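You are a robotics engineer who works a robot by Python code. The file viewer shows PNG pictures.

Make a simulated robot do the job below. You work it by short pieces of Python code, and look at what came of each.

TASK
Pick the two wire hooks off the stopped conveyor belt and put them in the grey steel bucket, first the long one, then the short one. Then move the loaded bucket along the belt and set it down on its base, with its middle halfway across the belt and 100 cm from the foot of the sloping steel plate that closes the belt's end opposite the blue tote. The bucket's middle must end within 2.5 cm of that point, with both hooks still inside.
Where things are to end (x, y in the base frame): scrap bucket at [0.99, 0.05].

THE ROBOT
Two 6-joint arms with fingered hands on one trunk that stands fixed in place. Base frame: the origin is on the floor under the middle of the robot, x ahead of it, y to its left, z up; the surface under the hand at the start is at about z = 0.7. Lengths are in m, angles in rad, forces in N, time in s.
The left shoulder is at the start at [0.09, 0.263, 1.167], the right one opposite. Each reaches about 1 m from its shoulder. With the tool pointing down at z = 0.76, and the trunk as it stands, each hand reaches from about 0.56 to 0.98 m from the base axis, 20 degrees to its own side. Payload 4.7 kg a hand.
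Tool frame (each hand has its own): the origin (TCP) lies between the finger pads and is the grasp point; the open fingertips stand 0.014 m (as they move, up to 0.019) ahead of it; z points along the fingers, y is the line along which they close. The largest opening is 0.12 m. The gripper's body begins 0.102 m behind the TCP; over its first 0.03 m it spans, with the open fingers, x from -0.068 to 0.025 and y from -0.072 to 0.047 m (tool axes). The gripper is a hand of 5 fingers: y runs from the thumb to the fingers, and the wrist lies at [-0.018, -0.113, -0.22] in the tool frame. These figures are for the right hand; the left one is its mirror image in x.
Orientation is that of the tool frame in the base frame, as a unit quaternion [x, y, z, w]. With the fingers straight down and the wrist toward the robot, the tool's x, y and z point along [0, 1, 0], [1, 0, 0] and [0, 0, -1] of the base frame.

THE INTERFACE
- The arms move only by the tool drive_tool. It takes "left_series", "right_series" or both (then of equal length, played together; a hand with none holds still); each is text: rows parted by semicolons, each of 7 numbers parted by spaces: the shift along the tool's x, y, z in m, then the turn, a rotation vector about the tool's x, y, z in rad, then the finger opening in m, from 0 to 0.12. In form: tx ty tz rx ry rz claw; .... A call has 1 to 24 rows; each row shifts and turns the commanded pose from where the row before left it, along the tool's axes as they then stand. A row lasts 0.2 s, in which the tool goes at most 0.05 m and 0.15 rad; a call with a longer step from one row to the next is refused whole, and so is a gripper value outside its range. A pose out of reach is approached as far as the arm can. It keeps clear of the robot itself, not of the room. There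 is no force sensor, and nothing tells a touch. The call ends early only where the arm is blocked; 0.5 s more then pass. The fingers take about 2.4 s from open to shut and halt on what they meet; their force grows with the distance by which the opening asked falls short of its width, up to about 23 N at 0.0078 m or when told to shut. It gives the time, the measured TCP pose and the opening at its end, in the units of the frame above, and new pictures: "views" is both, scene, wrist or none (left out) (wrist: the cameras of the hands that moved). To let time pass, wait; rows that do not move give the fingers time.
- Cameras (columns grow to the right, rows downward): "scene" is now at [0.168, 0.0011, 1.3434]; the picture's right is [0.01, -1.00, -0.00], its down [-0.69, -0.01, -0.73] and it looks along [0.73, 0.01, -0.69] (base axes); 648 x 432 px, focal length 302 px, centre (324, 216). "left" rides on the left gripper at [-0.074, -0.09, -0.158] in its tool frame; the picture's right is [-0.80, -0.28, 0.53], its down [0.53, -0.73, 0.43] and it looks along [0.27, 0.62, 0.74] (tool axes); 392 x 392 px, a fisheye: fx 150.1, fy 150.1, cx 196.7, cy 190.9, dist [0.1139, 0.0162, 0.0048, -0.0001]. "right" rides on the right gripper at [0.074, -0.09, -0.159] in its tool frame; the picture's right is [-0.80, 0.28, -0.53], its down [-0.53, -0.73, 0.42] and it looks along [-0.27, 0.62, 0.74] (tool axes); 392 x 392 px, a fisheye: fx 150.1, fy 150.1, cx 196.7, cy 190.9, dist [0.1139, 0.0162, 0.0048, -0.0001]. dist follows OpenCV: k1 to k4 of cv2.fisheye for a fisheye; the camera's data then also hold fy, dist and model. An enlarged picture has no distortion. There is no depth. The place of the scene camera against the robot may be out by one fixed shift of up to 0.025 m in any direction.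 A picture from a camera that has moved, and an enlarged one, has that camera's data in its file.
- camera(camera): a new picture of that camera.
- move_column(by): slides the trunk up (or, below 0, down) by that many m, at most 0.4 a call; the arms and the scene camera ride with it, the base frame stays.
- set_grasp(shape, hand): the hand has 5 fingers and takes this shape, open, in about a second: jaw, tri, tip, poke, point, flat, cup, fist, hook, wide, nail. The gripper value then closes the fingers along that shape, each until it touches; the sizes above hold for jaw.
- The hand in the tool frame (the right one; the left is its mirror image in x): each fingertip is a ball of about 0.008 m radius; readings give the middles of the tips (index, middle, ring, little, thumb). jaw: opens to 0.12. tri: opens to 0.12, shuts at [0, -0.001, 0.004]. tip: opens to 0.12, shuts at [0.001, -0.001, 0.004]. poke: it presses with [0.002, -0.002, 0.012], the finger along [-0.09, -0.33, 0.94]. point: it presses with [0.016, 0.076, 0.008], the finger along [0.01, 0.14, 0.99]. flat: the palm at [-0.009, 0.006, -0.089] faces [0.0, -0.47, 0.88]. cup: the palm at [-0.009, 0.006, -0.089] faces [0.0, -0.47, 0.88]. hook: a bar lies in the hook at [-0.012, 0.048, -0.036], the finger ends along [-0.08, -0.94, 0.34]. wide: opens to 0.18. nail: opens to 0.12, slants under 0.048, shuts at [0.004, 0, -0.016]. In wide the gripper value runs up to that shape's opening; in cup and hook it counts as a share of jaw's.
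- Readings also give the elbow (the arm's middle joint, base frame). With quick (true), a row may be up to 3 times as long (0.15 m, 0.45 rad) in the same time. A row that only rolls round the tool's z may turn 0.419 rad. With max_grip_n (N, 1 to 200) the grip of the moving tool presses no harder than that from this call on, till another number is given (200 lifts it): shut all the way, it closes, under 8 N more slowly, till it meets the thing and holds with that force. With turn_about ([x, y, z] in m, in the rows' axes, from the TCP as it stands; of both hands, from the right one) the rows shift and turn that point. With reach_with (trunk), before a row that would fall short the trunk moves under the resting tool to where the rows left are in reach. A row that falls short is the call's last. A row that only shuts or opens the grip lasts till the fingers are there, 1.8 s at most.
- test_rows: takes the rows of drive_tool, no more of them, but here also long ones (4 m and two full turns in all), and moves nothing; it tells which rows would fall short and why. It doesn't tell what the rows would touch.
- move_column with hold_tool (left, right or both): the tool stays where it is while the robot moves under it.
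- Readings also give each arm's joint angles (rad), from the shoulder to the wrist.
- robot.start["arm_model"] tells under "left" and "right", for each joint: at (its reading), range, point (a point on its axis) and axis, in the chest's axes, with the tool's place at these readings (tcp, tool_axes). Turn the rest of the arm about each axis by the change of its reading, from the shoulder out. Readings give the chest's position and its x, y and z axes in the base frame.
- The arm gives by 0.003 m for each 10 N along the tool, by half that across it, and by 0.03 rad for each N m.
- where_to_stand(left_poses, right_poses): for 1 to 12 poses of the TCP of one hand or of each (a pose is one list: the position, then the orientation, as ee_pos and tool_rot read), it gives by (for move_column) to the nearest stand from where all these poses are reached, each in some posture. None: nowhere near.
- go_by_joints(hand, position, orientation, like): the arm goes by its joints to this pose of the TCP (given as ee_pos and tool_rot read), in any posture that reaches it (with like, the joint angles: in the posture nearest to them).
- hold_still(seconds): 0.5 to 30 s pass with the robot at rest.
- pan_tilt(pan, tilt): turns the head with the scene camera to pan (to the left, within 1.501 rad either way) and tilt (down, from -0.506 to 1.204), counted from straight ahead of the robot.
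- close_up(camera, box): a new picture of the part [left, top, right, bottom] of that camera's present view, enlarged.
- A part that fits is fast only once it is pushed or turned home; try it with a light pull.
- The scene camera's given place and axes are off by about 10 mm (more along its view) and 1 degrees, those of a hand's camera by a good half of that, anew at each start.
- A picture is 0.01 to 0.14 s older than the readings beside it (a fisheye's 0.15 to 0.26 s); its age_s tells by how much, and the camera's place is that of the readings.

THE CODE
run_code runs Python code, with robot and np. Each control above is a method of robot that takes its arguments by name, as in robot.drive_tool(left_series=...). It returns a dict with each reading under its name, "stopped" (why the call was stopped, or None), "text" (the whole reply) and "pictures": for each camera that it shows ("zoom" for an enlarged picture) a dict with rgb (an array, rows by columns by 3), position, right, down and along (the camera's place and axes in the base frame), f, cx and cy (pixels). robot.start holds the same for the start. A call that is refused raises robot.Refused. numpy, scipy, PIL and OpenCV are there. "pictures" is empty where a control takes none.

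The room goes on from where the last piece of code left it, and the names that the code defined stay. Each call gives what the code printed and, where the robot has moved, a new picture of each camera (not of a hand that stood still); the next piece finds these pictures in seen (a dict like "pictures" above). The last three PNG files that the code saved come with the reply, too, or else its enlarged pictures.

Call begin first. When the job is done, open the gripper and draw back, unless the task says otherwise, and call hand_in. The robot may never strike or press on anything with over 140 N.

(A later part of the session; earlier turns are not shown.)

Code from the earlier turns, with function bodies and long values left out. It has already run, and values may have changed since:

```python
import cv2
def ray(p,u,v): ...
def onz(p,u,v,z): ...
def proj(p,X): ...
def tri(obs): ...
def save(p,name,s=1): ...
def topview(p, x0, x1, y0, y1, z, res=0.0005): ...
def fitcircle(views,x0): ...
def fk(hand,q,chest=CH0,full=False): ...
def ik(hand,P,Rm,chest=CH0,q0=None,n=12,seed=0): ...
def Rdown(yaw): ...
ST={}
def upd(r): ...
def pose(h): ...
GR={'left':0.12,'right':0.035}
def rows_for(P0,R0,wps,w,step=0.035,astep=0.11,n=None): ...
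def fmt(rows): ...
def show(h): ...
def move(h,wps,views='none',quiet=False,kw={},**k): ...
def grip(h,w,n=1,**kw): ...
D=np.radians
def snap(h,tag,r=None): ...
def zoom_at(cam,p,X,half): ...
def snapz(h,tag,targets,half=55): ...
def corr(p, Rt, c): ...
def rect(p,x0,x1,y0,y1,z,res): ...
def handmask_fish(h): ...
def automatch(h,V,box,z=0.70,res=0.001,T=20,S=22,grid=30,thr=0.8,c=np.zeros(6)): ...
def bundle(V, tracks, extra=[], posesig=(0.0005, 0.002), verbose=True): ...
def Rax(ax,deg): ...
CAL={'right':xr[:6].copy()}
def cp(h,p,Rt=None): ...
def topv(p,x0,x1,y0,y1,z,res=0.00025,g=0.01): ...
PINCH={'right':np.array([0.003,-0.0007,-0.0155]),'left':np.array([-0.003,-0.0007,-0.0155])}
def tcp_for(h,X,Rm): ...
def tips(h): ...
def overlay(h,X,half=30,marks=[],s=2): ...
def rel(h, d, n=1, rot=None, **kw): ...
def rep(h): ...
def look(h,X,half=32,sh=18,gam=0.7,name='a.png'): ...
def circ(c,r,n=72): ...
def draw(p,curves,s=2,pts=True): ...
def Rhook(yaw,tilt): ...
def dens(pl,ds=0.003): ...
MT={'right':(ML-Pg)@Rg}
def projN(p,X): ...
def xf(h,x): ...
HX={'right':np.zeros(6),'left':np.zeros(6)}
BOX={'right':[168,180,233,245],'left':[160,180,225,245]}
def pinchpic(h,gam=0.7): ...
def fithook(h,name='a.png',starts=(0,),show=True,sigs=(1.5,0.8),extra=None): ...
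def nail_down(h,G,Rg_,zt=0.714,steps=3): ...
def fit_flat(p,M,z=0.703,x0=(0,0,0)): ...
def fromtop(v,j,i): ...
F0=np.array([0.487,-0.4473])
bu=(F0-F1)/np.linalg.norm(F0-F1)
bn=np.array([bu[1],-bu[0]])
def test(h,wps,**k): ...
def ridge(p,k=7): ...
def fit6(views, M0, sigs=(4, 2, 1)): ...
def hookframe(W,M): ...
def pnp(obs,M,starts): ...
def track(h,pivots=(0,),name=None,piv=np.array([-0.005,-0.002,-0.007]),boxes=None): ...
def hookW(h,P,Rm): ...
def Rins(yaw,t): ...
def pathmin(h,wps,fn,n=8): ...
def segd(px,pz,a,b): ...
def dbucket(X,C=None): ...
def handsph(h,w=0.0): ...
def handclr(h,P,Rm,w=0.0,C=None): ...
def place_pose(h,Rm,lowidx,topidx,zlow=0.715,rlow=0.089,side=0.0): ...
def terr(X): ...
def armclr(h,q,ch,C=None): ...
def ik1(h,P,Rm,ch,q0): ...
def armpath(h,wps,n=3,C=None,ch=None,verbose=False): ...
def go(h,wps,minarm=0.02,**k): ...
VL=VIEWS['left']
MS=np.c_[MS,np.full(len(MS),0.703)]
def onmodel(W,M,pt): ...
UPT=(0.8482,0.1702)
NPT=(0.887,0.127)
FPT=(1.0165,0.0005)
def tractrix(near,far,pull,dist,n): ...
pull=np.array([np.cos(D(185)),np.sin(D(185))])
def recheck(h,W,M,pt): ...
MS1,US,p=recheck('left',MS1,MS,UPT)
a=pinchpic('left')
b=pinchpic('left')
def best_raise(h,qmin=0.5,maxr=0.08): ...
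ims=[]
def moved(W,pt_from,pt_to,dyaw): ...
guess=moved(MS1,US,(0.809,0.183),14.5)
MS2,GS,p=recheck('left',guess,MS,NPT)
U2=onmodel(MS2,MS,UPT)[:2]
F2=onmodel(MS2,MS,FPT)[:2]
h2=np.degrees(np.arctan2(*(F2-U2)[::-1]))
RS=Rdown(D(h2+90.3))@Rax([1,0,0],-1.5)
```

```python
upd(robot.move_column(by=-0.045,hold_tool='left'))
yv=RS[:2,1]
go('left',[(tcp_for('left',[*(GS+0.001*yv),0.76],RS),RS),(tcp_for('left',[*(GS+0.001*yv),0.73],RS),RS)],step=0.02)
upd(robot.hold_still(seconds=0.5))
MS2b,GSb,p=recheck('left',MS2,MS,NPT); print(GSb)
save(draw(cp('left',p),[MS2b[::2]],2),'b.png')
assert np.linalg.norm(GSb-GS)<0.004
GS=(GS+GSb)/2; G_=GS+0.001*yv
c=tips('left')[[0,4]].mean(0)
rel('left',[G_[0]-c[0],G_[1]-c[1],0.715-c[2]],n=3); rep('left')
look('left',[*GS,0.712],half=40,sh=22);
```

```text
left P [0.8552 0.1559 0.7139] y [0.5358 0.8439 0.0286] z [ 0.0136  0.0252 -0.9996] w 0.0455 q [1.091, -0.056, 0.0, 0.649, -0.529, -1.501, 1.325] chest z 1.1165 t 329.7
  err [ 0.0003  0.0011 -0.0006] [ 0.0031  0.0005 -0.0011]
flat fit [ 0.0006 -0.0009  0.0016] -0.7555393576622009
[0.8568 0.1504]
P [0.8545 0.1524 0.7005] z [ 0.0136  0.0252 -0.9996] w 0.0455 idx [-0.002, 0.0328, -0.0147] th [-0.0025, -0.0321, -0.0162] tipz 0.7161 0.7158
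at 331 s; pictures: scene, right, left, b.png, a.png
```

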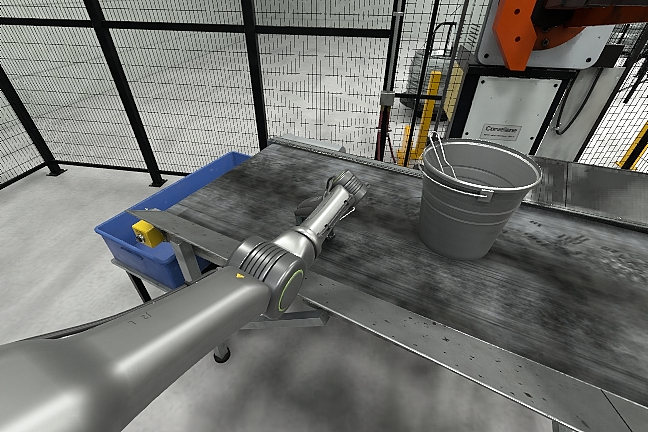

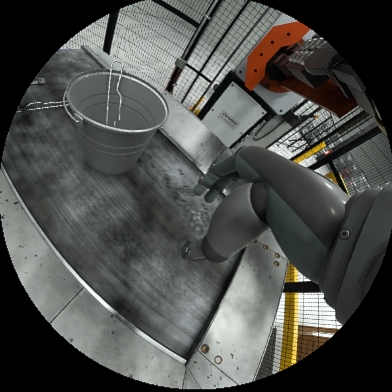

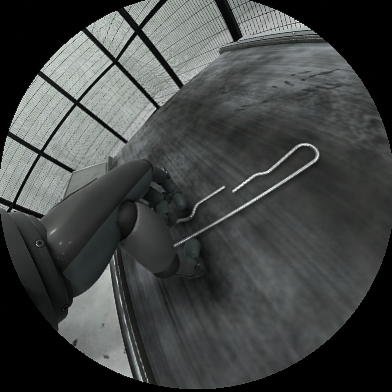

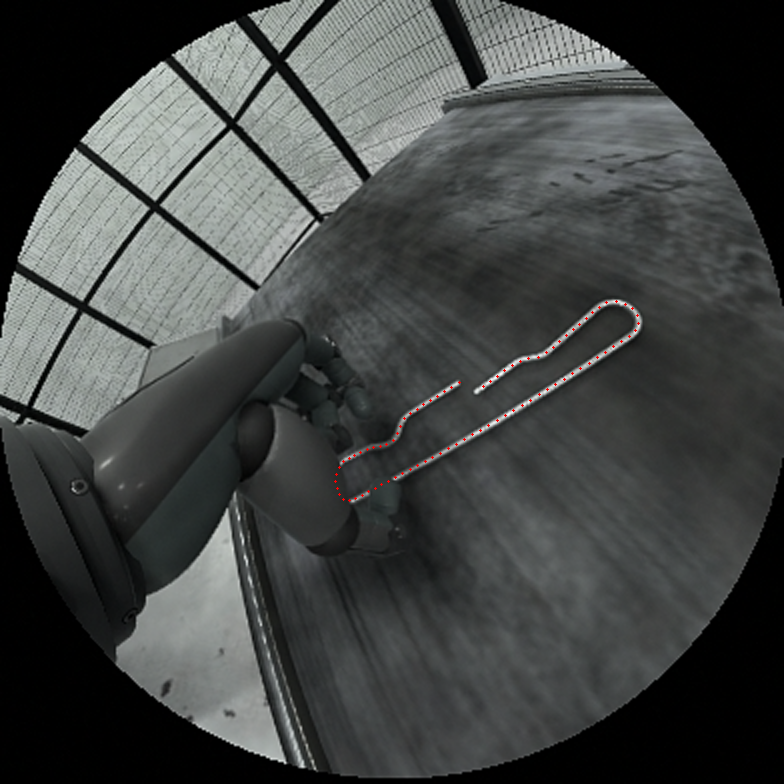

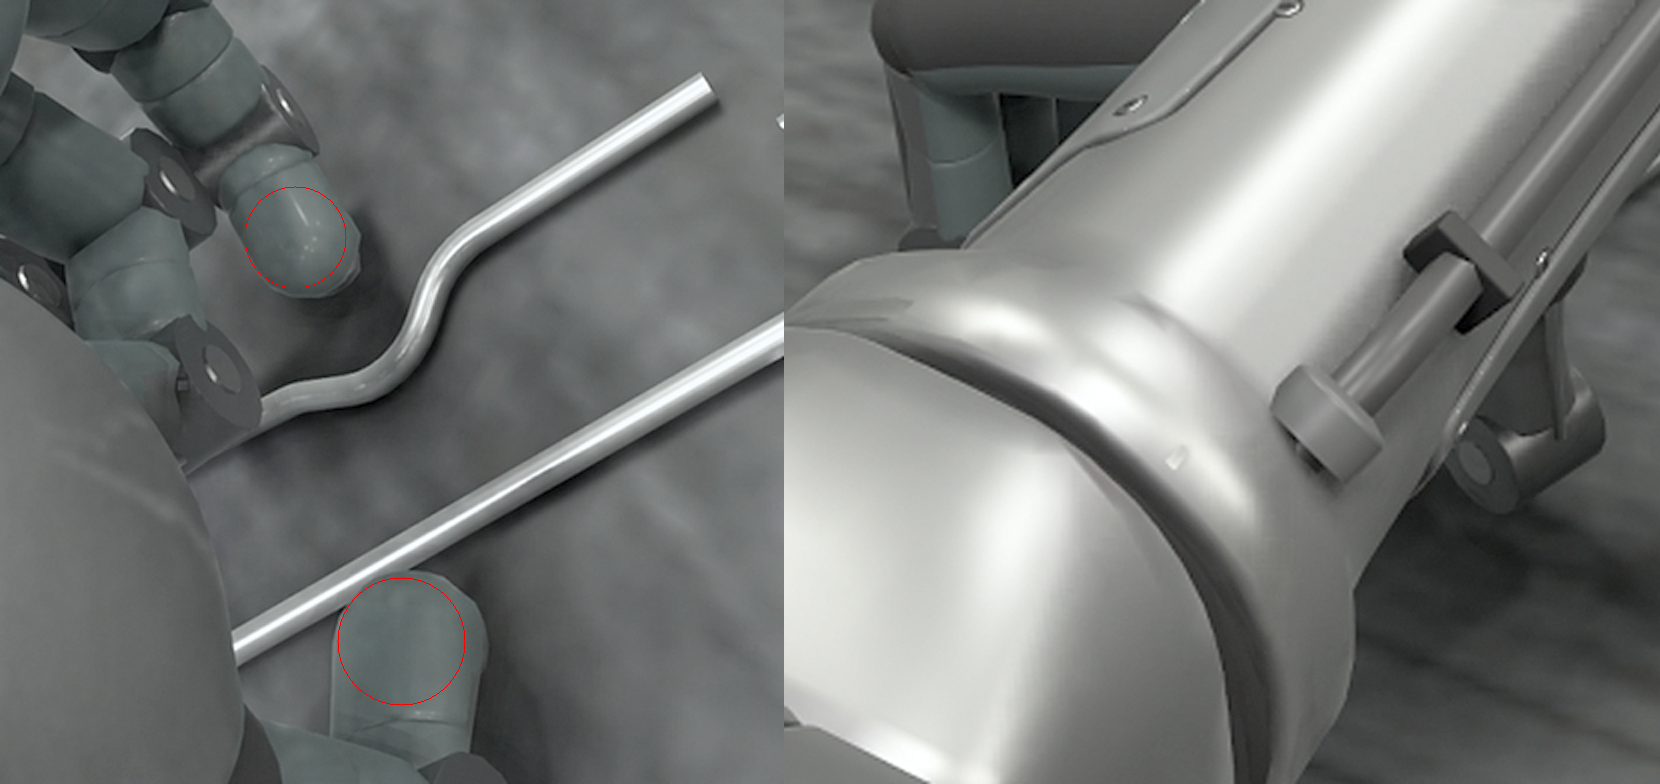

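```python
for d in (0.005,0.002,0.002,0.002):
    rel('left',[0,0,-d]); rep('left')
grip('left',0.0,n=1,max_grip_n=5); grip('left',0.0,n=6); grip('left',0.0,n=3,max_grip_n=8); rep('left')
a=pinchpic('left')
Pg,Rg=pose('left'); MT['left']=(MS2b-Pg)@Rg; HX['left']=np.zeros(6)
rel('left',[-0.008,0.002,0.014],n=3); upd(robot.hold_still(seconds=0.5)); rep('left')
b=pinchpic('left'); save(np.hstack([a,b]),'a.png',1.5)
def beltview(p,u0,u1,b0,b1,z,res=0.0005,g=0.05):
    # rectified view in belt coordinates: up = +bn, right = -bu
    bs=np.arange(b1,b0,-res);us=np.arange(u1,u0,-res);B,U=np.meshgrid(bs,us,indexing='ij')
    X=np.c_[F0+B.reshape(-1,1)*bn+U.reshape(-1,1)*bu,np.full(B.size,z)]
    uv=projN(p,X)-0.5; uv[(X-p['position'])@p['along']<=0.0]=-10
    im=np.ascontiguousarray(cv2.remap(np.asarray(p['rgb']).astype(np.uint8),uv[:,0].reshape(B.shape).astype(np.float32),uv[:,1].reshape(B.shape).astype(np.float32),cv2.INTER_LINEAR));ov=im.copy()
    for b in np.arange(np.ceil(b0/g)*g,b1,g):
        i=int(round((b1-b)/res));cv2.line(ov,(0,i),(im.shape[1],i),(255,255,0),1);cv2.putText(im,'%.2f'%b,(2,i-2),0,0.4,(255,255,0),1)
    for u in np.arange(np.ceil(u0/g)*g,u1,g):
        j=int(round((u1-u)/res));cv2.line(ov,(j,0),(j,im.shape[0]),(0,255,255),1);cv2.putText(im,'%.2f'%u,(j+1,12),0,0.4,(0,255,255),1)
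    return cv2.addWeighted(im,0.6,ov,0.4,0)
ims=[beltview(corr(v['p'],v['R'],CAL['left']),0.5,0.85,-0.06,0.06,0.728) for v in (VL[0],VL[1],VL[2],VL[3])]
save(np.vstack([np.hstack(ims[:2]),np.hstack(ims[2:])]),'b.png')
```

```text
P [0.8547 0.1524 0.694 ] z [ 0.0136  0.0252 -0.9996] w 0.0455 idx [-0.002, 0.0328, -0.0147] th [-0.0025, -0.0321, -0.0162] tipz 0.7096 0.7093
P [0.8551 0.1512 0.6948] z [ 0.0155  0.0247 -0.9996] w 0.0457 idx [-0.002, 0.0328, -0.0147] th [-0.0012, -0.0324, -0.0162] tipz 0.7104 0.71
P [0.8559 0.1519 0.6924] z [ 0.0155  0.0247 -0.9996] w 0.0465 idx [-0.0024, 0.0308, -0.0145] th [-0.0004, -0.0332, -0.0168] tipz 0.7078 0.7082
P [0.857  0.1514 0.6933] z [ 0.0174  0.0241 -0.9996] w 0.0457 idx [-0.0024, 0.0308, -0.0145] th [-0.0008, -0.0318, -0.0169] tipz 0.7087 0.7093
width 0.0347 tips [-0.0029, 0.0234, -0.0141] [-0.0023, -0.0271, -0.0172] None
width 0.0315 tips [-0.0021, 0.0238, -0.0156] [-0.0022, -0.0224, -0.0166] None
width 0.0287 tips [-0.0028, 0.0227, -0.0157] [-0.0031, -0.0212, -0.0179] None
P [0.8565 0.1528 0.6914] z [ 0.0142  0.0271 -0.9995] w 0.0287 idx [-0.0028, 0.0227, -0.0157] th [-0.0031, -0.0212, -0.0179] tipz 0.7078 0.7086
P [0.847  0.1533 0.7044] z [ 0.0128  0.0296 -0.9995] w 0.0275 idx [-0.003, 0.0229, -0.0148] th [-0.0037, -0.0214, -0.0169] tipz 0.7199 0.7206
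at 339 s; pictures: scene, left, a.png, b.png
```

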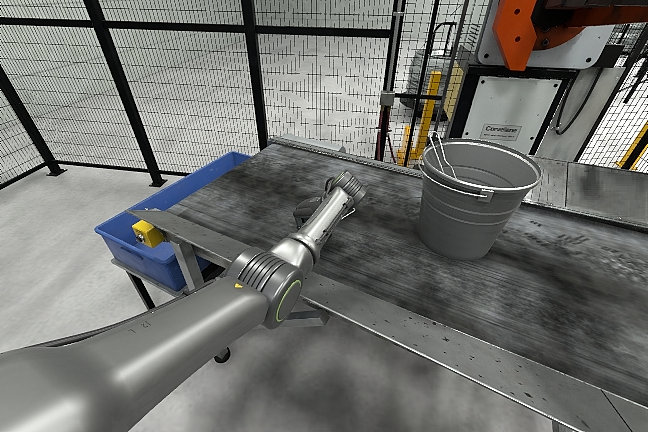

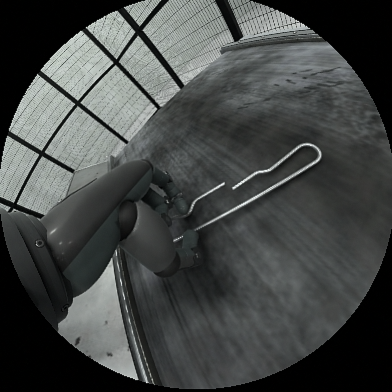

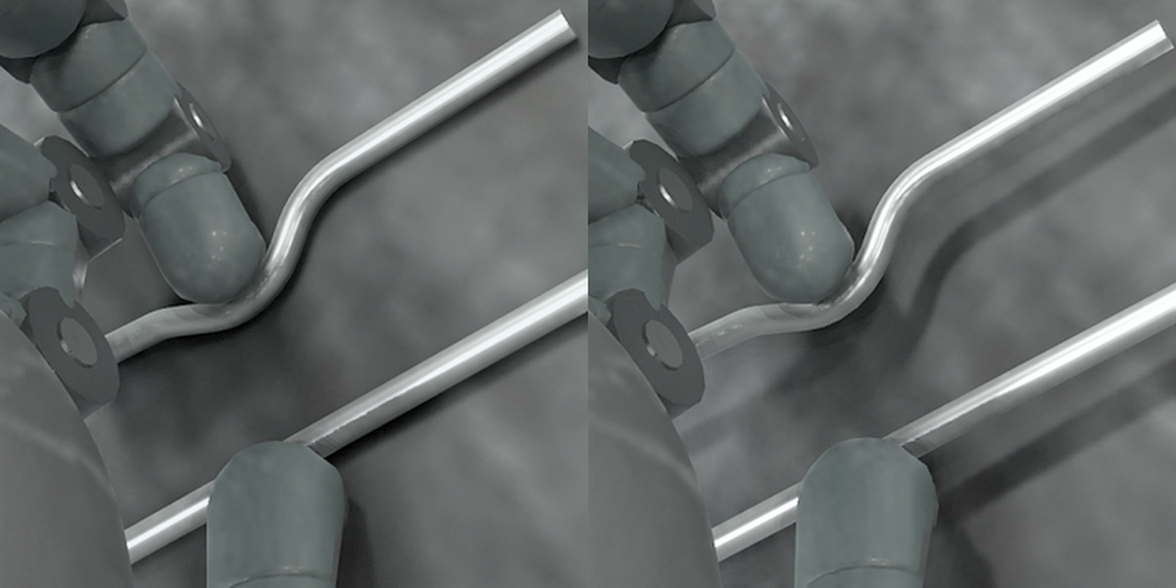

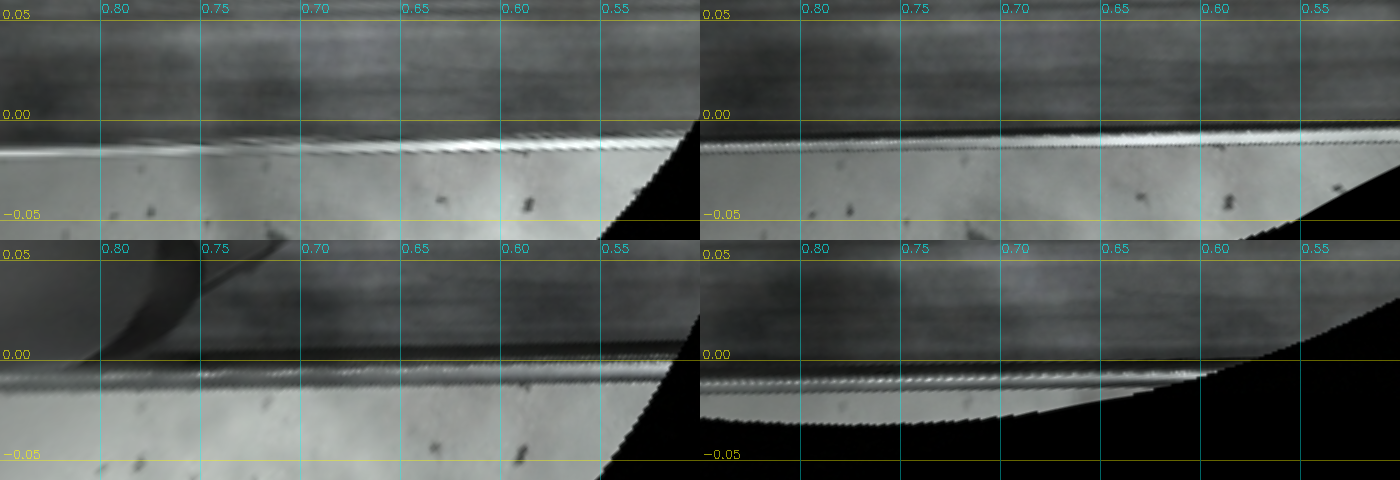

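```python
A_=F0+(-0.0035)*bn; B_=F0+0.68*bu+(-0.0135)*bn
F0=A_; bu=(B_-A_)/np.linalg.norm(B_-A_); bn=np.array([bu[1],-bu[0]]); print(F0,bu,bn,np.degrees(np.arctan2(bn[1],bn[0])))
P,Rm=pose('left'); N0=(P+Rm@PINCH['left'])[:2]
Rh,th=hookframe(P+MT['left']@Rm.T,MS); Ff=(Rh@np.array([*FPT,0.703])+th)[:2]
hh0=np.degrees(np.arctan2(*(Ff-N0)[::-1])); print(N0,(N0-F0)@bn,Ff,hh0)
pull=np.array([np.cos(D(171)),np.sin(D(171))])
dist=((N0-F0)@bn-0.032)/(-pull@bn); print(dist)
tr=tractrix(N0,Ff,pull,dist,6)
zs=[0.7305,0.7395,0.7455,0.7475,0.7475,0.7475]; tl=[2,4,6,8,9,9]
WP=[]
for (q,hh),z,t in zip(tr,zs,tl):
    Rr=Rax([0,0,1],hh-hh0)@Rm@Rax([0,1,0],t); WP.append((tcp_for('left',[*q,z],Rr),Rr)); print(q,(q-F0)@bn,hh)
for cz in (1.12,1.17,1.22):
    print(cz); armpath('left',WP,n=1,ch=np.array([0.0044,0,cz]),verbose=True)
```

```text
[ 0.4837 -0.4461] [0.3172 0.9484] [ 0.9484 -0.3172] -18.49424107509459
[0.849  0.1506] 0.15709003420974862 [1.0015 0.0559] -31.838251050859363
0.12682729086880415
[0.8281 0.1539] 0.13624169517479084 -29.364127461997764
[0.8072 0.1573] 0.11539335613983306 -27.1478912069771
[0.7863 0.1606] 0.09454501710487534 -25.165625154583378
[0.7654 0.1639] 0.07369667806991756 -23.39474678997155
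[0.7446 0.1672] 0.05284833903495977 -21.814222475457594
[0.7237 0.1705] 0.03200000000000199 -20.404662537787853
1.12
[ 1.04 -0.08  0.    0.73 -0.57 -1.59  1.32] 0.0 0.043 0.154 [0.448 0.163 0.92 ]
[ 1.01 -0.09  0.    0.83 -0.61 -1.7   1.29] 0.0 0.035 0.156 [0.439 0.162 0.907]
[ 0.97 -0.1   0.    0.92 -0.64 -1.79  1.26] 0.0 0.028 0.16 [0.431 0.161 0.895]
[ 0.94 -0.12  0.    0.99 -0.68 -1.87  1.23] 0.0 0.022 0.164 [0.422 0.159 0.884]
[ 0.9  -0.13  0.    1.07 -0.72 -1.93  1.2 ] 0.0 0.016 0.173 [0.411 0.158 0.869]
[ 0.85 -0.15  0.    1.17 -0.77 -1.98  1.17] 0.0 0.007 0.185 [0.396 0.156 0.853]
1.17
[ 1.05 -0.08  0.    0.55 -0.58 -1.46  1.41] 0.0 0.085 0.154 [0.449 0.16  0.974]
[ 1.   -0.1   0.    0.7  -0.61 -1.58  1.37] 0.0 0.072 0.156 [0.437 0.161 0.954]
[ 0.96 -0.11  0.    0.8  -0.64 -1.69  1.34] 0.0 0.062 0.16 [0.426 0.16  0.939]
[ 0.92 -0.12  0.    0.88 -0.67 -1.77  1.31] 0.0 0.054 0.164 [0.416 0.159 0.926]
[ 0.87 -0.14  0.    0.97 -0.71 -1.83  1.28] 0.0 0.043 0.173 [0.403 0.158 0.91 ]
[ 0.81 -0.16  0.    1.08 -0.75 -1.88  1.25] 0.0 0.033 0.185 [0.386 0.156 0.892]
1.22
[ 1.16 -0.09  0.    0.17 -0.58 -1.22  1.59] 0.0037 0.144 0.158 [0.466 0.147 1.064]
[ 1.23 -0.09  0.    0.03 -0.56 -1.24  1.64] 0.0048 0.163 0.152 [0.474 0.136 1.091]
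[ 1.24 -0.1   0.    0.03 -0.55 -1.31  1.64] 0.0137 0.165 0.147 [0.473 0.133 1.093]
[ 1.24 -0.11  0.    0.03 -0.55 -1.38  1.65] 0.0215 0.164 0.144 [0.472 0.13  1.092]
[ 1.23 -0.11  0.    0.03 -0.55 -1.43  1.66] 0.0314 0.16 0.142 [0.47  0.128 1.089]
[ 1.23 -0.12  0.    0.03 -0.55 -1.47  1.69] 0.0441 0.156 0.141 [0.468 0.126 1.086]
at 339 s; pictures: none, as the robot has not moved
```

```python
go('left',WP[:1],step=0.008,quiet=True)
upd(robot.move_column(by=0.05,hold_tool='left'))
go('left',WP[1:3],step=0.008,quiet=True); rep('left'); a=pinchpic('left')
upd(robot.move_column(by=0.04,hold_tool='left'))
go('left',WP[3:],step=0.008); upd(robot.hold_still(seconds=0.5)); rep('left')
b=pinchpic('left'); save(np.hstack([a,b]),'a.png',1.5)
p=robot.camera(camera='scene')['pictures']['scene']
save(zoom_at('scene',p,[0.75,0.16,0.73],50),'b.png',2)
```

```text
P [0.7814 0.1638 0.7313] z [-0.0819  0.0719 -0.994 ] w 0.0275 idx [-0.003, 0.0229, -0.0148] th [-0.0037, -0.0214, -0.0169] tipz 0.7464 0.7471
left P [0.7194 0.173  0.7317] y [0.3594 0.9327 0.0317] z [-0.1362  0.086  -0.9869] w 0.0268 q [0.78, -0.161, 0.0, 1.044, -0.75, -1.82, 1.295] chest z 1.204 t 347.6
  err [ 0.0004 -0.0005 -0.001 ] [-0.0014 -0.0032  0.0002]
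P [0.7195 0.1729 0.7318] z [-0.1362  0.086  -0.9869] w 0.0268 idx [-0.003, 0.0229, -0.0148] th [-0.0028, -0.0207, -0.0161] tipz 0.7467 0.7466
at 348 s; pictures: scene, right, left, a.png, b.png
```

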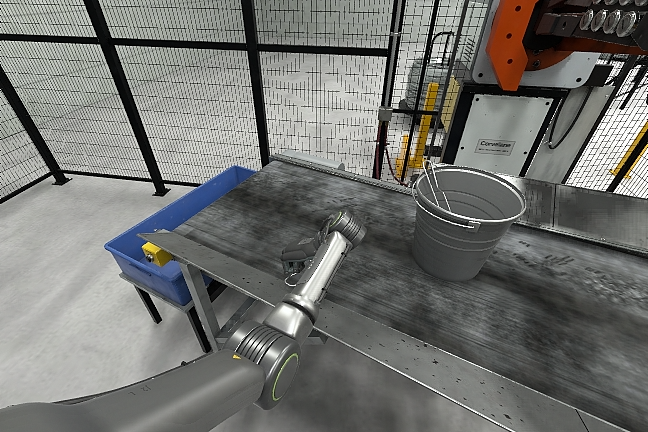

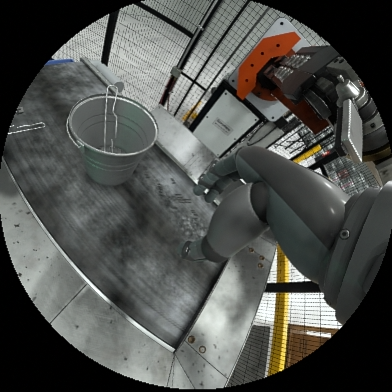

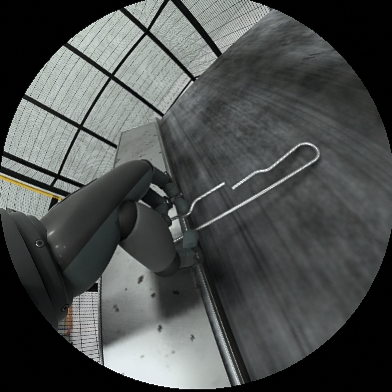

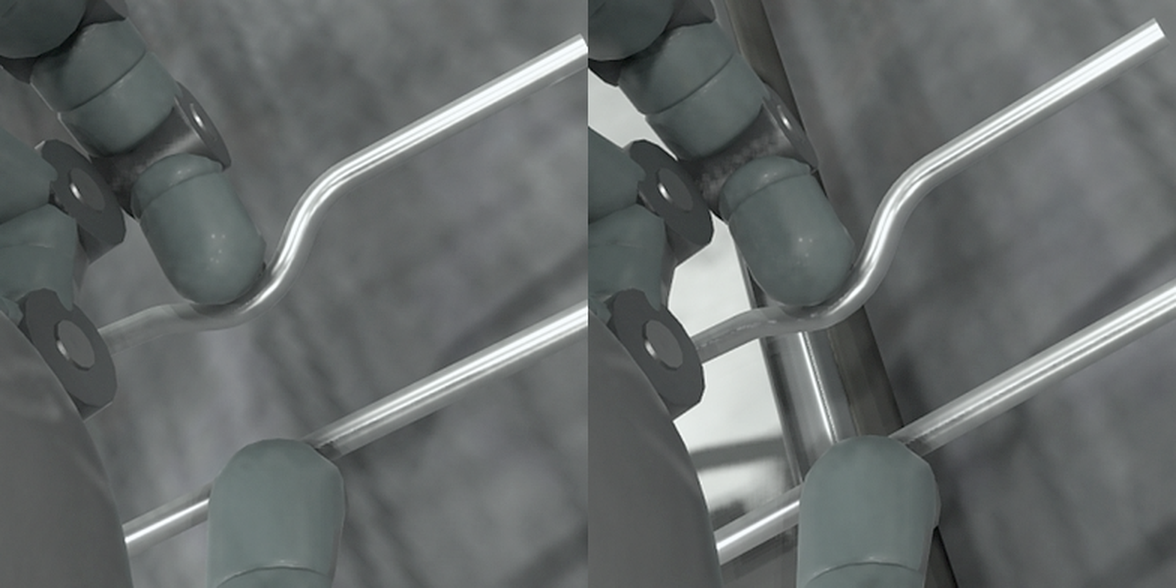

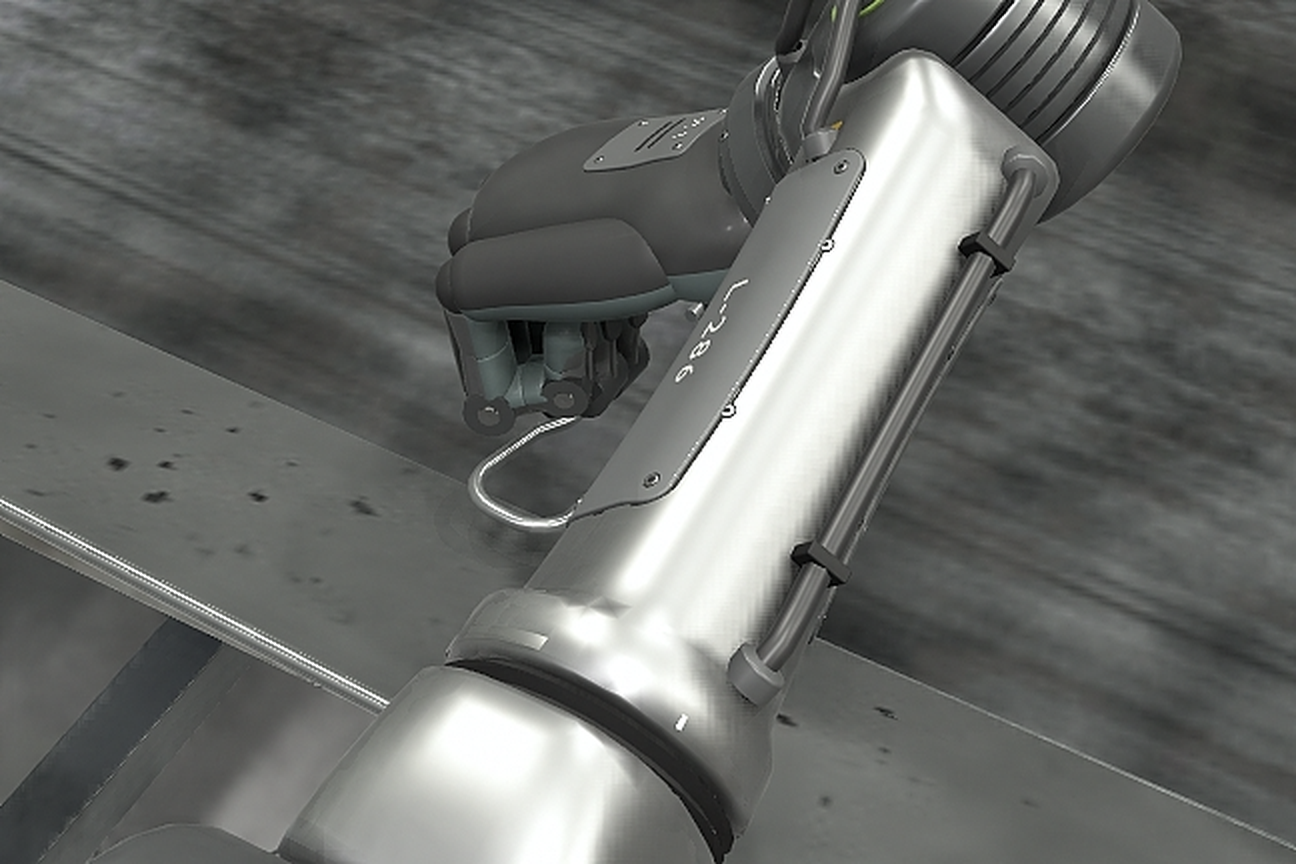

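```python
for d in (0.003,0.002,0.002):
    rel('left',[0,0,-d]); rep('left')
Pr,Rr=pose('left')
grip('left',0.046,n=2,max_grip_n=5)
rel('left',[0,0,0.03],n=3)
go('left',[([0.77,0.20,0.85],Rdown(D(50)))],quiet=True)
go('left',[([0.78,0.22,0.85],Rdown(D(-20)))],quiet=True)
upd(robot.set_grasp(shape='tri',hand='left')); GR['left']=0.06
upd(robot.drive_tool(left_series=fmt([[0]*6+[0.06]]*2),max_grip_n=200))
go('left',[([0.77,0.20,0.84],Rdown(D(-60)))]); upd(robot.hold_still(seconds=0.5))
p=robot.camera(camera='left')['pictures']['left']; zA=cp('left',zoom_at('left',p,[0.76,0.155,0.73],70))
go('left',[([0.78,0.17,0.81],Rdown(D(-105)))]); upd(robot.hold_still(seconds=0.5))
p=robot.camera(camera='left')['pictures']['left']; zB=cp('left',zoom_at('left',p,[0.76,0.155,0.73],70))
M0=Pr+((MT['left']-PINCH['left'])@Rax([0,1,0],1).T+PINCH['left'])@Rr.T
WS=fit6([(zA,ridge(zA,15),1),(zB,ridge(zB,15),1)],M0,sigs=(6,3,1.5))
save(np.hstack([draw(zA,[WS]),draw(zB,[WS])]),'a.png')
Rh,th=hookframe(WS,MS); AXS=np.array([0.7071,-0.7071,0])
print('notch',onmodel(WS,MS,NPT),'axis',Rh@AXS,'normal',Rh[:,2],'U',onmodel(WS,MS,UPT),'far',onmodel(WS,MS,FPT))
```

```text
P [0.7177 0.1732 0.7298] z [-0.1362  0.086  -0.9869] w 0.0268 idx [-0.003, 0.0229, -0.0148] th [-0.0028, -0.0207, -0.0161] tipz 0.7447 0.7446
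P [0.7192 0.1745 0.7267] z [-0.1362  0.086  -0.9869] w 0.0268 idx [-0.003, 0.0229, -0.0148] th [-0.0028, -0.0207, -0.0161] tipz 0.7416 0.7415
P [0.7196 0.1738 0.7262] z [-0.1362  0.086  -0.9869] w 0.0269 idx [-0.003, 0.0229, -0.0148] th [-0.0028, -0.0207, -0.0161] tipz 0.7411 0.741
width 0.0452 tips [-0.0022, 0.0315, -0.0152] [-0.0022, -0.0322, -0.0158] None
left P [0.7698 0.1986 0.8384] y [ 0.4969 -0.8678 -0.0034] z [ 0.0009  0.0044 -1.    ] w 0.0587 q [0.81, 0.295, 0.0, 1.223, 0.817, -1.569, -0.794] chest z 1.2047 t 362.2
  err [-0.0002 -0.0014 -0.0016] [ 0.0044 -0.0009 -0.0036]
left P [0.783  0.1706 0.8082] y [-0.2558 -0.9667  0.002 ] z [-0.0003 -0.002  -1.    ] w 0.0587 q [1.255, 0.248, 0.0, 0.166, 0.911, -1.59, -1.869] chest z 1.2041 t 365.2
  err [ 0.003   0.0006 -0.0018] [-0.002   0.0003  0.0032]
fit6 [ 0.0032  0.0006 -0.0037  0.0267 -0.0007 -0.0148] -1.3543886
notch [0.7255 0.1721 0.7342] axis [ 0.9173 -0.3545 -0.1812] normal [ 0.1589 -0.0913  0.9831] U [0.6734 0.1955 0.7448] far [0.8923 0.1099 0.7015]
at 366 s; pictures: scene, left, a.png
```

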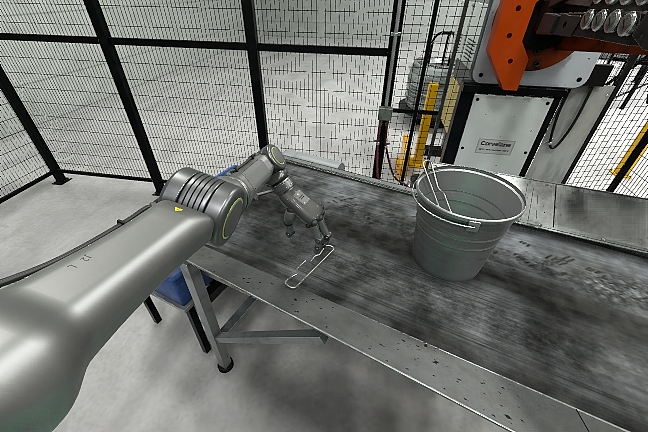

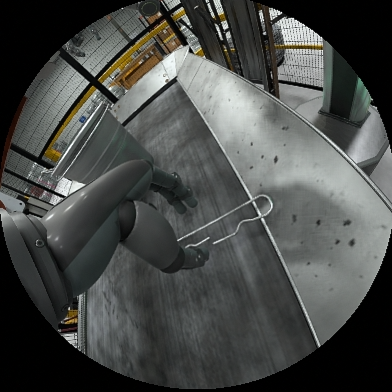

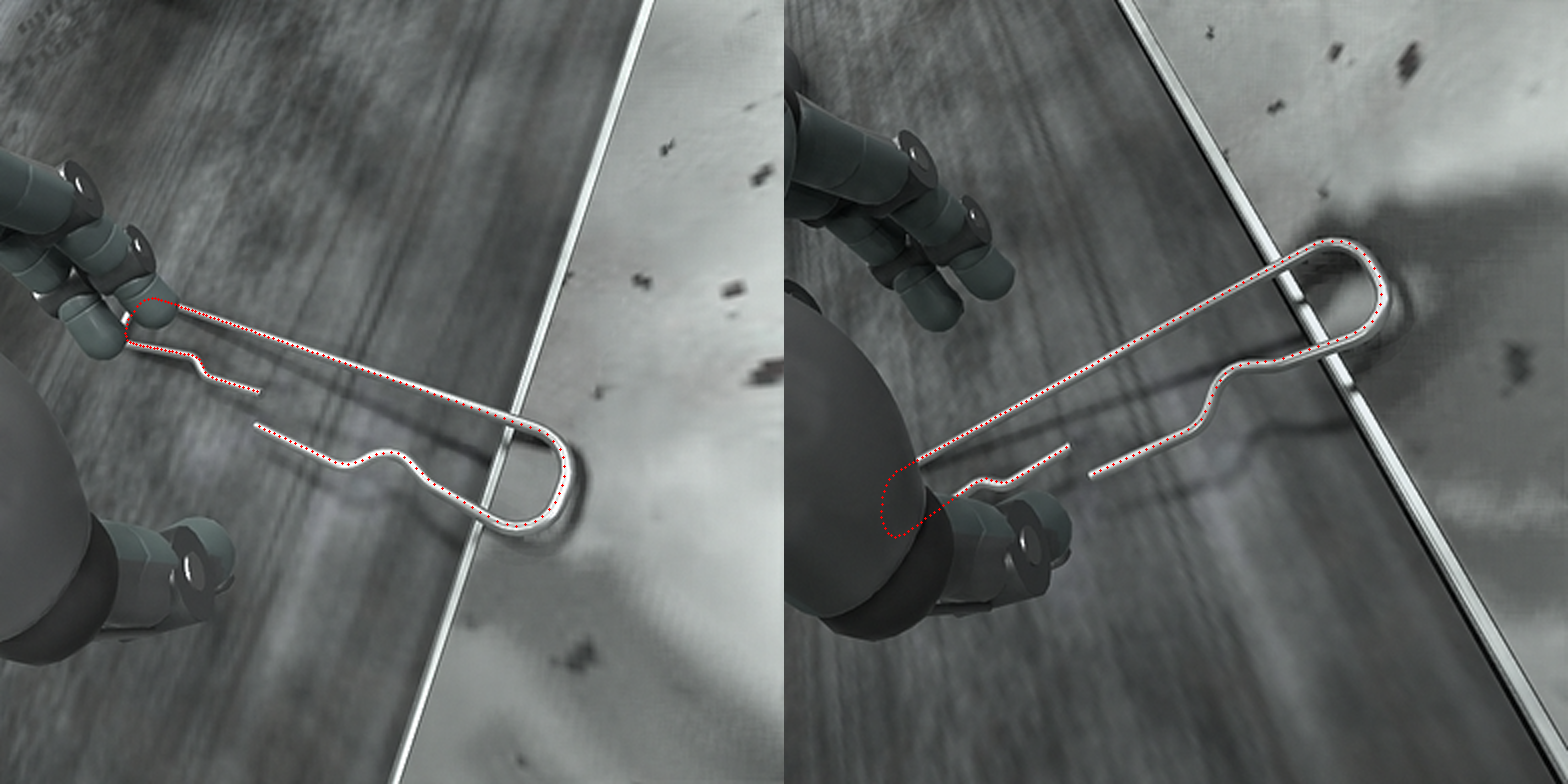

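```python
go('left',[([0.74,0.18,0.80],Rdown(D(-108)))],quiet=True)
upd(robot.set_grasp(shape='tip',hand='left'))
for w in (0.028,0.05):
    GR['left']=w; r=upd(robot.drive_tool(left_series=fmt([[0]*6+[w]]*2),max_grip_n=200)); print(w,r['left_width'],r['left_fingertips'])
    if w==0.028: TIPC=np.array(r['left_fingertips'])[[0,4]]
upd(robot.hold_still(seconds=0.5))
p=robot.camera(camera='left')['pictures']['left']; zC=cp('left',zoom_at('left',p,[0.74,0.165,0.73],70))
WS=fit6([(zA,ridge(zA,15),1),(zB,ridge(zB,15),1),(zC,ridge(zC,15),1)],WS,sigs=(3,1.5))
save(draw(zC,[WS]),'a.png')
Rh,th=hookframe(WS,MS); GN=onmodel(WS,MS,NPT); axs=Rh@AXS; lat=Rh@np.array([-0.7071,-0.7071,0])
print(GN,axs,lat,TIPC)
```

```text
0.028 0.027 [[-0.0004, 0.0215, 0.0052], [0.0105, -0.005, -0.0559], [0.0302, -0.0083, -0.0658], [0.0427, -0.0092, -0.0728], [0.0002, -0.0233, 0.0022]]
0.05 0.0489 [[0.0004, 0.0325, 0.005], [0.0105, -0.005, -0.0559], [0.0293, -0.009, -0.0665], [0.0427, -0.0092, -0.0728], [0.0001, -0.0335, 0.0031]]
fit6 [-0.      0.      0.0003 -0.0076 -0.0088  0.0048] -1.7670557
[0.7253 0.1719 0.7338] [ 0.9205 -0.3515 -0.1705] [-0.3604 -0.9325 -0.0236] [[-0.0004  0.0215  0.0052]
 [ 0.0002 -0.0233  0.0022]]
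at 373 s; pictures: scene, left, a.png
```

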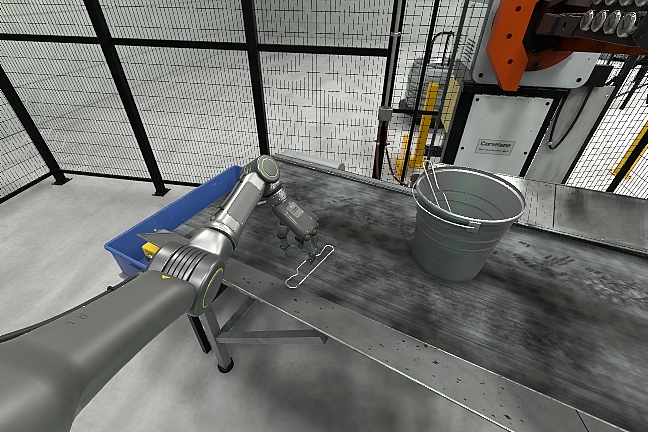

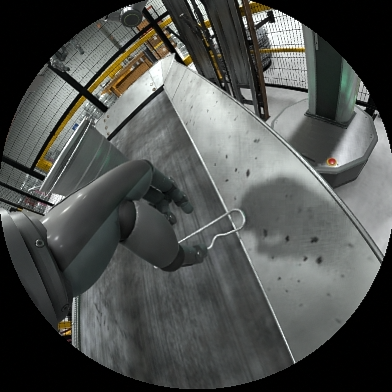

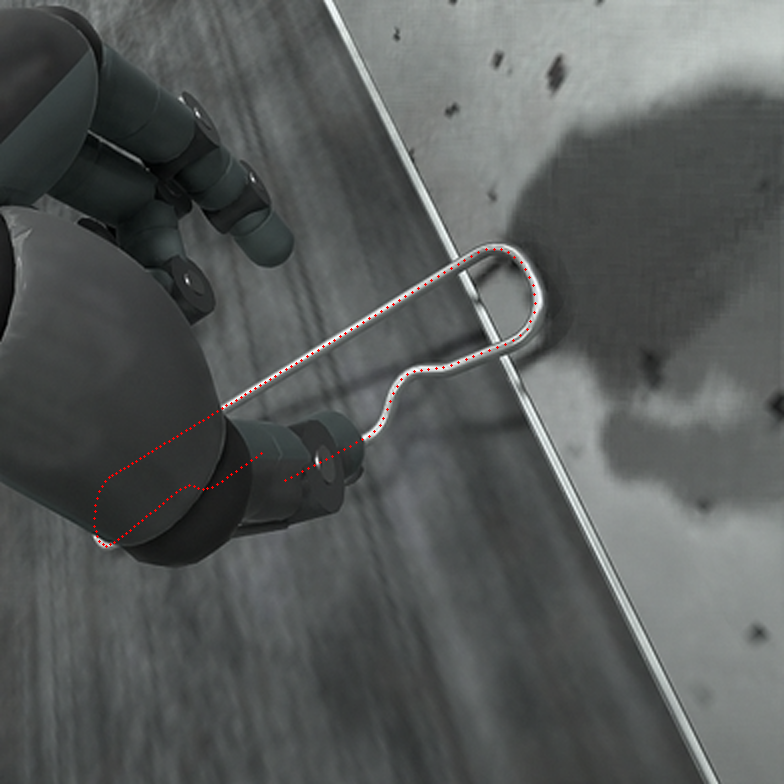

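```python
PINCH['left']=np.array([0.0,-0.0009,0.0032])
yawN=np.degrees(np.arctan2(lat[1],lat[0]))
RN=Rdown(D(yawN))@Rax([1,0,0],-2.3)@Rax([0,1,0],10); print(yawN,RN, RN@(TIPC[0]-TIPC[1])/0.045)
TP=tcp_for('left',GN,RN)
go('left',[(TP+[0,0,0.035],RN)],step=0.02); upd(robot.hold_still(seconds=0.5))
go('left',[(TP+[0,0,0.003],RN)],step=0.01); upd(robot.hold_still(seconds=0.5))
P,Rm=pose('left'); e=GN-(P+Rm@PINCH['left']); print(e)
rel('left',e); upd(robot.hold_still(seconds=0.5)); P,Rm=pose('left'); print(GN-(P+Rm@PINCH['left']))
grip('left',0.038,n=2,max_grip_n=6)
p=robot.camera(camera='left')['pictures']['left']; z=cp('left',zoom_at('left',p,GN,60))
W2=fit6([(z,ridge(z,15),1)],WS,sigs=(3,1.5)); print(onmodel(W2,MS,NPT),tips('left')[[0,4]])
look('left',GN,half=45,sh=22);
```

```text
-111.13051356508741 [[ 0.9211 -0.3602  0.1477]
 [-0.3485 -0.932  -0.0995]
 [ 0.1735  0.0401 -0.984 ]] [-0.361  -0.9299 -0.028 ]
left P [0.7247 0.1726 0.7744] y [-0.3643 -0.9304  0.0397] z [ 0.1513 -0.1012 -0.9833] w 0.0489 q [0.82, 0.244, 0.0, 0.998, 0.991, -1.77, -1.737] chest z 1.2049 t 373.8
  err [0.0002 0.0012 0.0024] [-0.0011 -0.004  -0.0042]
left P [0.7251 0.1713 0.7404] y [-0.3642 -0.9304  0.0401] z [ 0.1493 -0.1009 -0.9836] w 0.0489 q [0.815, 0.229, 0.0, 0.909, 0.965, -1.709, -1.812] chest z 1.2049 t 375.6
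  err [ 0.0006 -0.0001  0.0004] [-0.0008 -0.0021 -0.0043]
[-0.0006 -0.0002 -0.0031]
[0.0002 0.0004 0.    ]
width 0.0385 tips [0.0001, 0.0278, 0.0047] [-0.0004, -0.0291, 0.0039] None
fit6 [ 0.0019 -0.0018  0.0011  0.0201 -0.0134  0.0012] -0.49644965
[0.7271 0.1699 0.7346] [[0.715  0.1445 0.7335]
 [0.7351 0.1977 0.7319]]
at 379 s; pictures: scene, left, a.png
```

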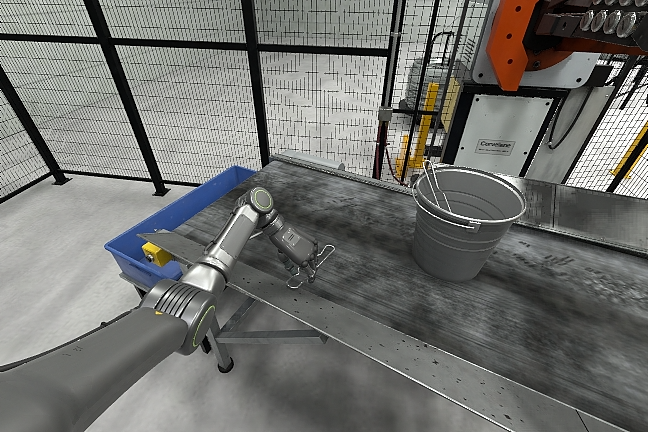

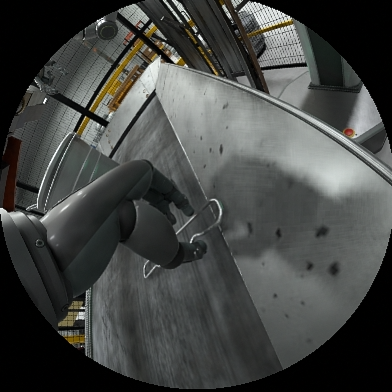

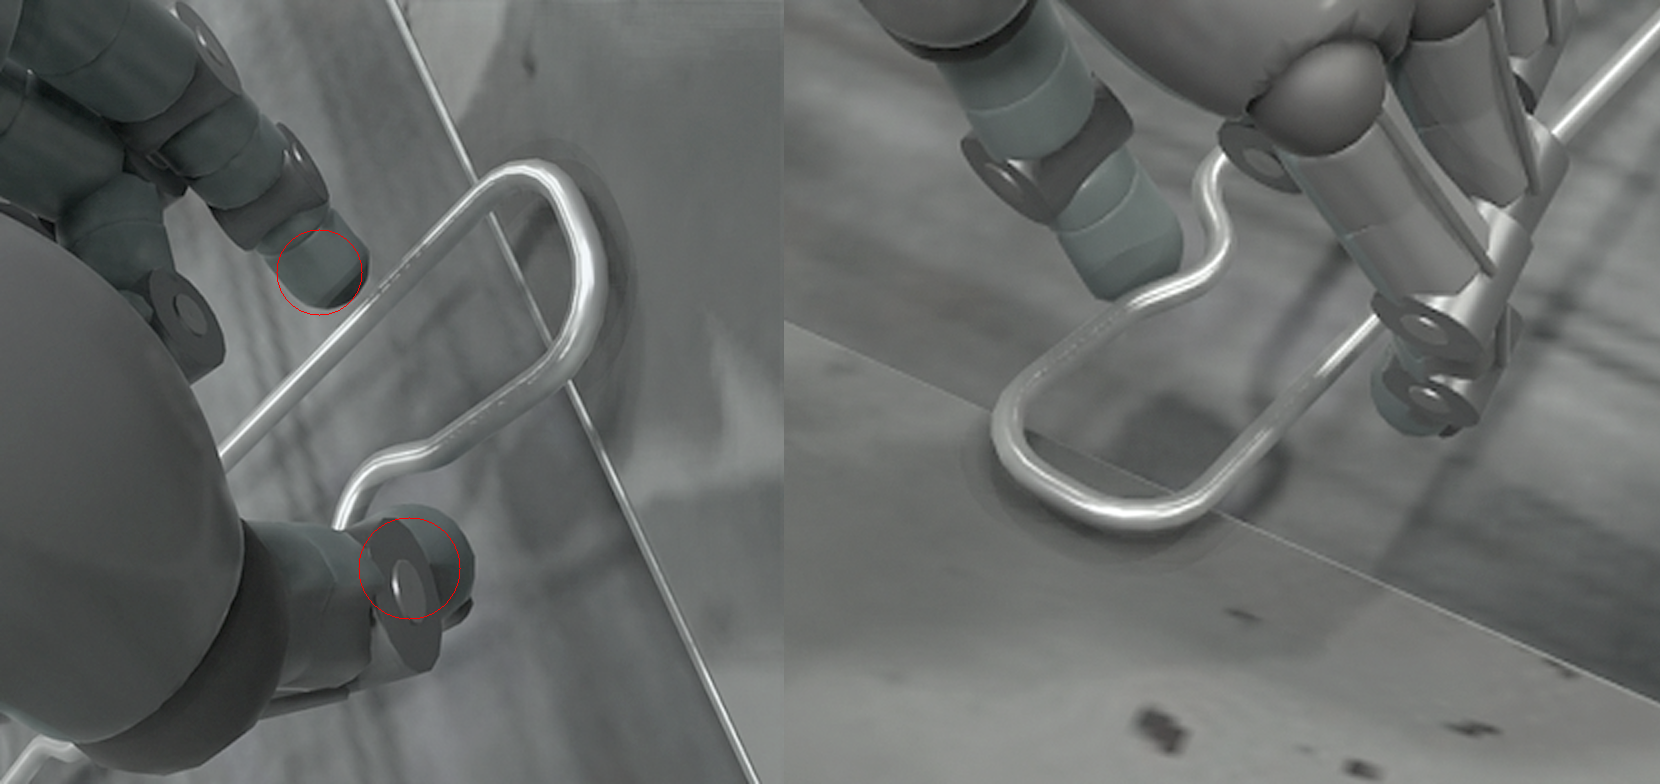

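```python
rel('left',axs*0.0015+[0,0,0.0007])
grip('left',0.0,n=1,max_grip_n=5); grip('left',0.0,n=5)
Pg,Rg=pose('left'); MT['left']=(WS-Pg)@Rg
BOX['left']=[150,185,240,275]
a=pinchpic('left')
hdS=np.array([axs[0],axs[1],0]);hdS/=np.linalg.norm(hdS)
rel('left',hdS*0.005+[0,0,0.02],n=4); upd(robot.hold_still(seconds=0.5)); rep('left'); b=pinchpic('left')
rel('left',hdS*0.012+[0,0,0.03],n=5); upd(robot.hold_still(seconds=0.5)); rep('left'); c=pinchpic('left')
save(np.hstack([a,b,c]),'a.png',1.4)
p=robot.camera(camera='scene')['pictures']['scene']
save(zoom_at('scene',p,[0.78,0.15,0.77],45),'b.png',2)
```

```text
width 0.0269 tips [-0.0001, 0.0214, 0.0045] [0.0, -0.0231, 0.0047] None
width 0.0266 tips [-0.0001, 0.0214, 0.0045] [0.0, -0.0231, 0.0047] None
P [0.7304 0.1696 0.7569] z [ 0.1493 -0.1009 -0.9836] w 0.0266 idx [-0.0001, 0.0214, 0.0045] th [0.0, -0.0231, 0.0047] tipz 0.7533 0.7514
P [0.7419 0.1639 0.7878] z [ 0.1493 -0.1009 -0.9836] w 0.0266 idx [-0.0001, 0.0214, 0.0045] th [0.0, -0.0231, 0.0047] tipz 0.7842 0.7823
at 386 s; pictures: scene, left, a.png, b.png
```

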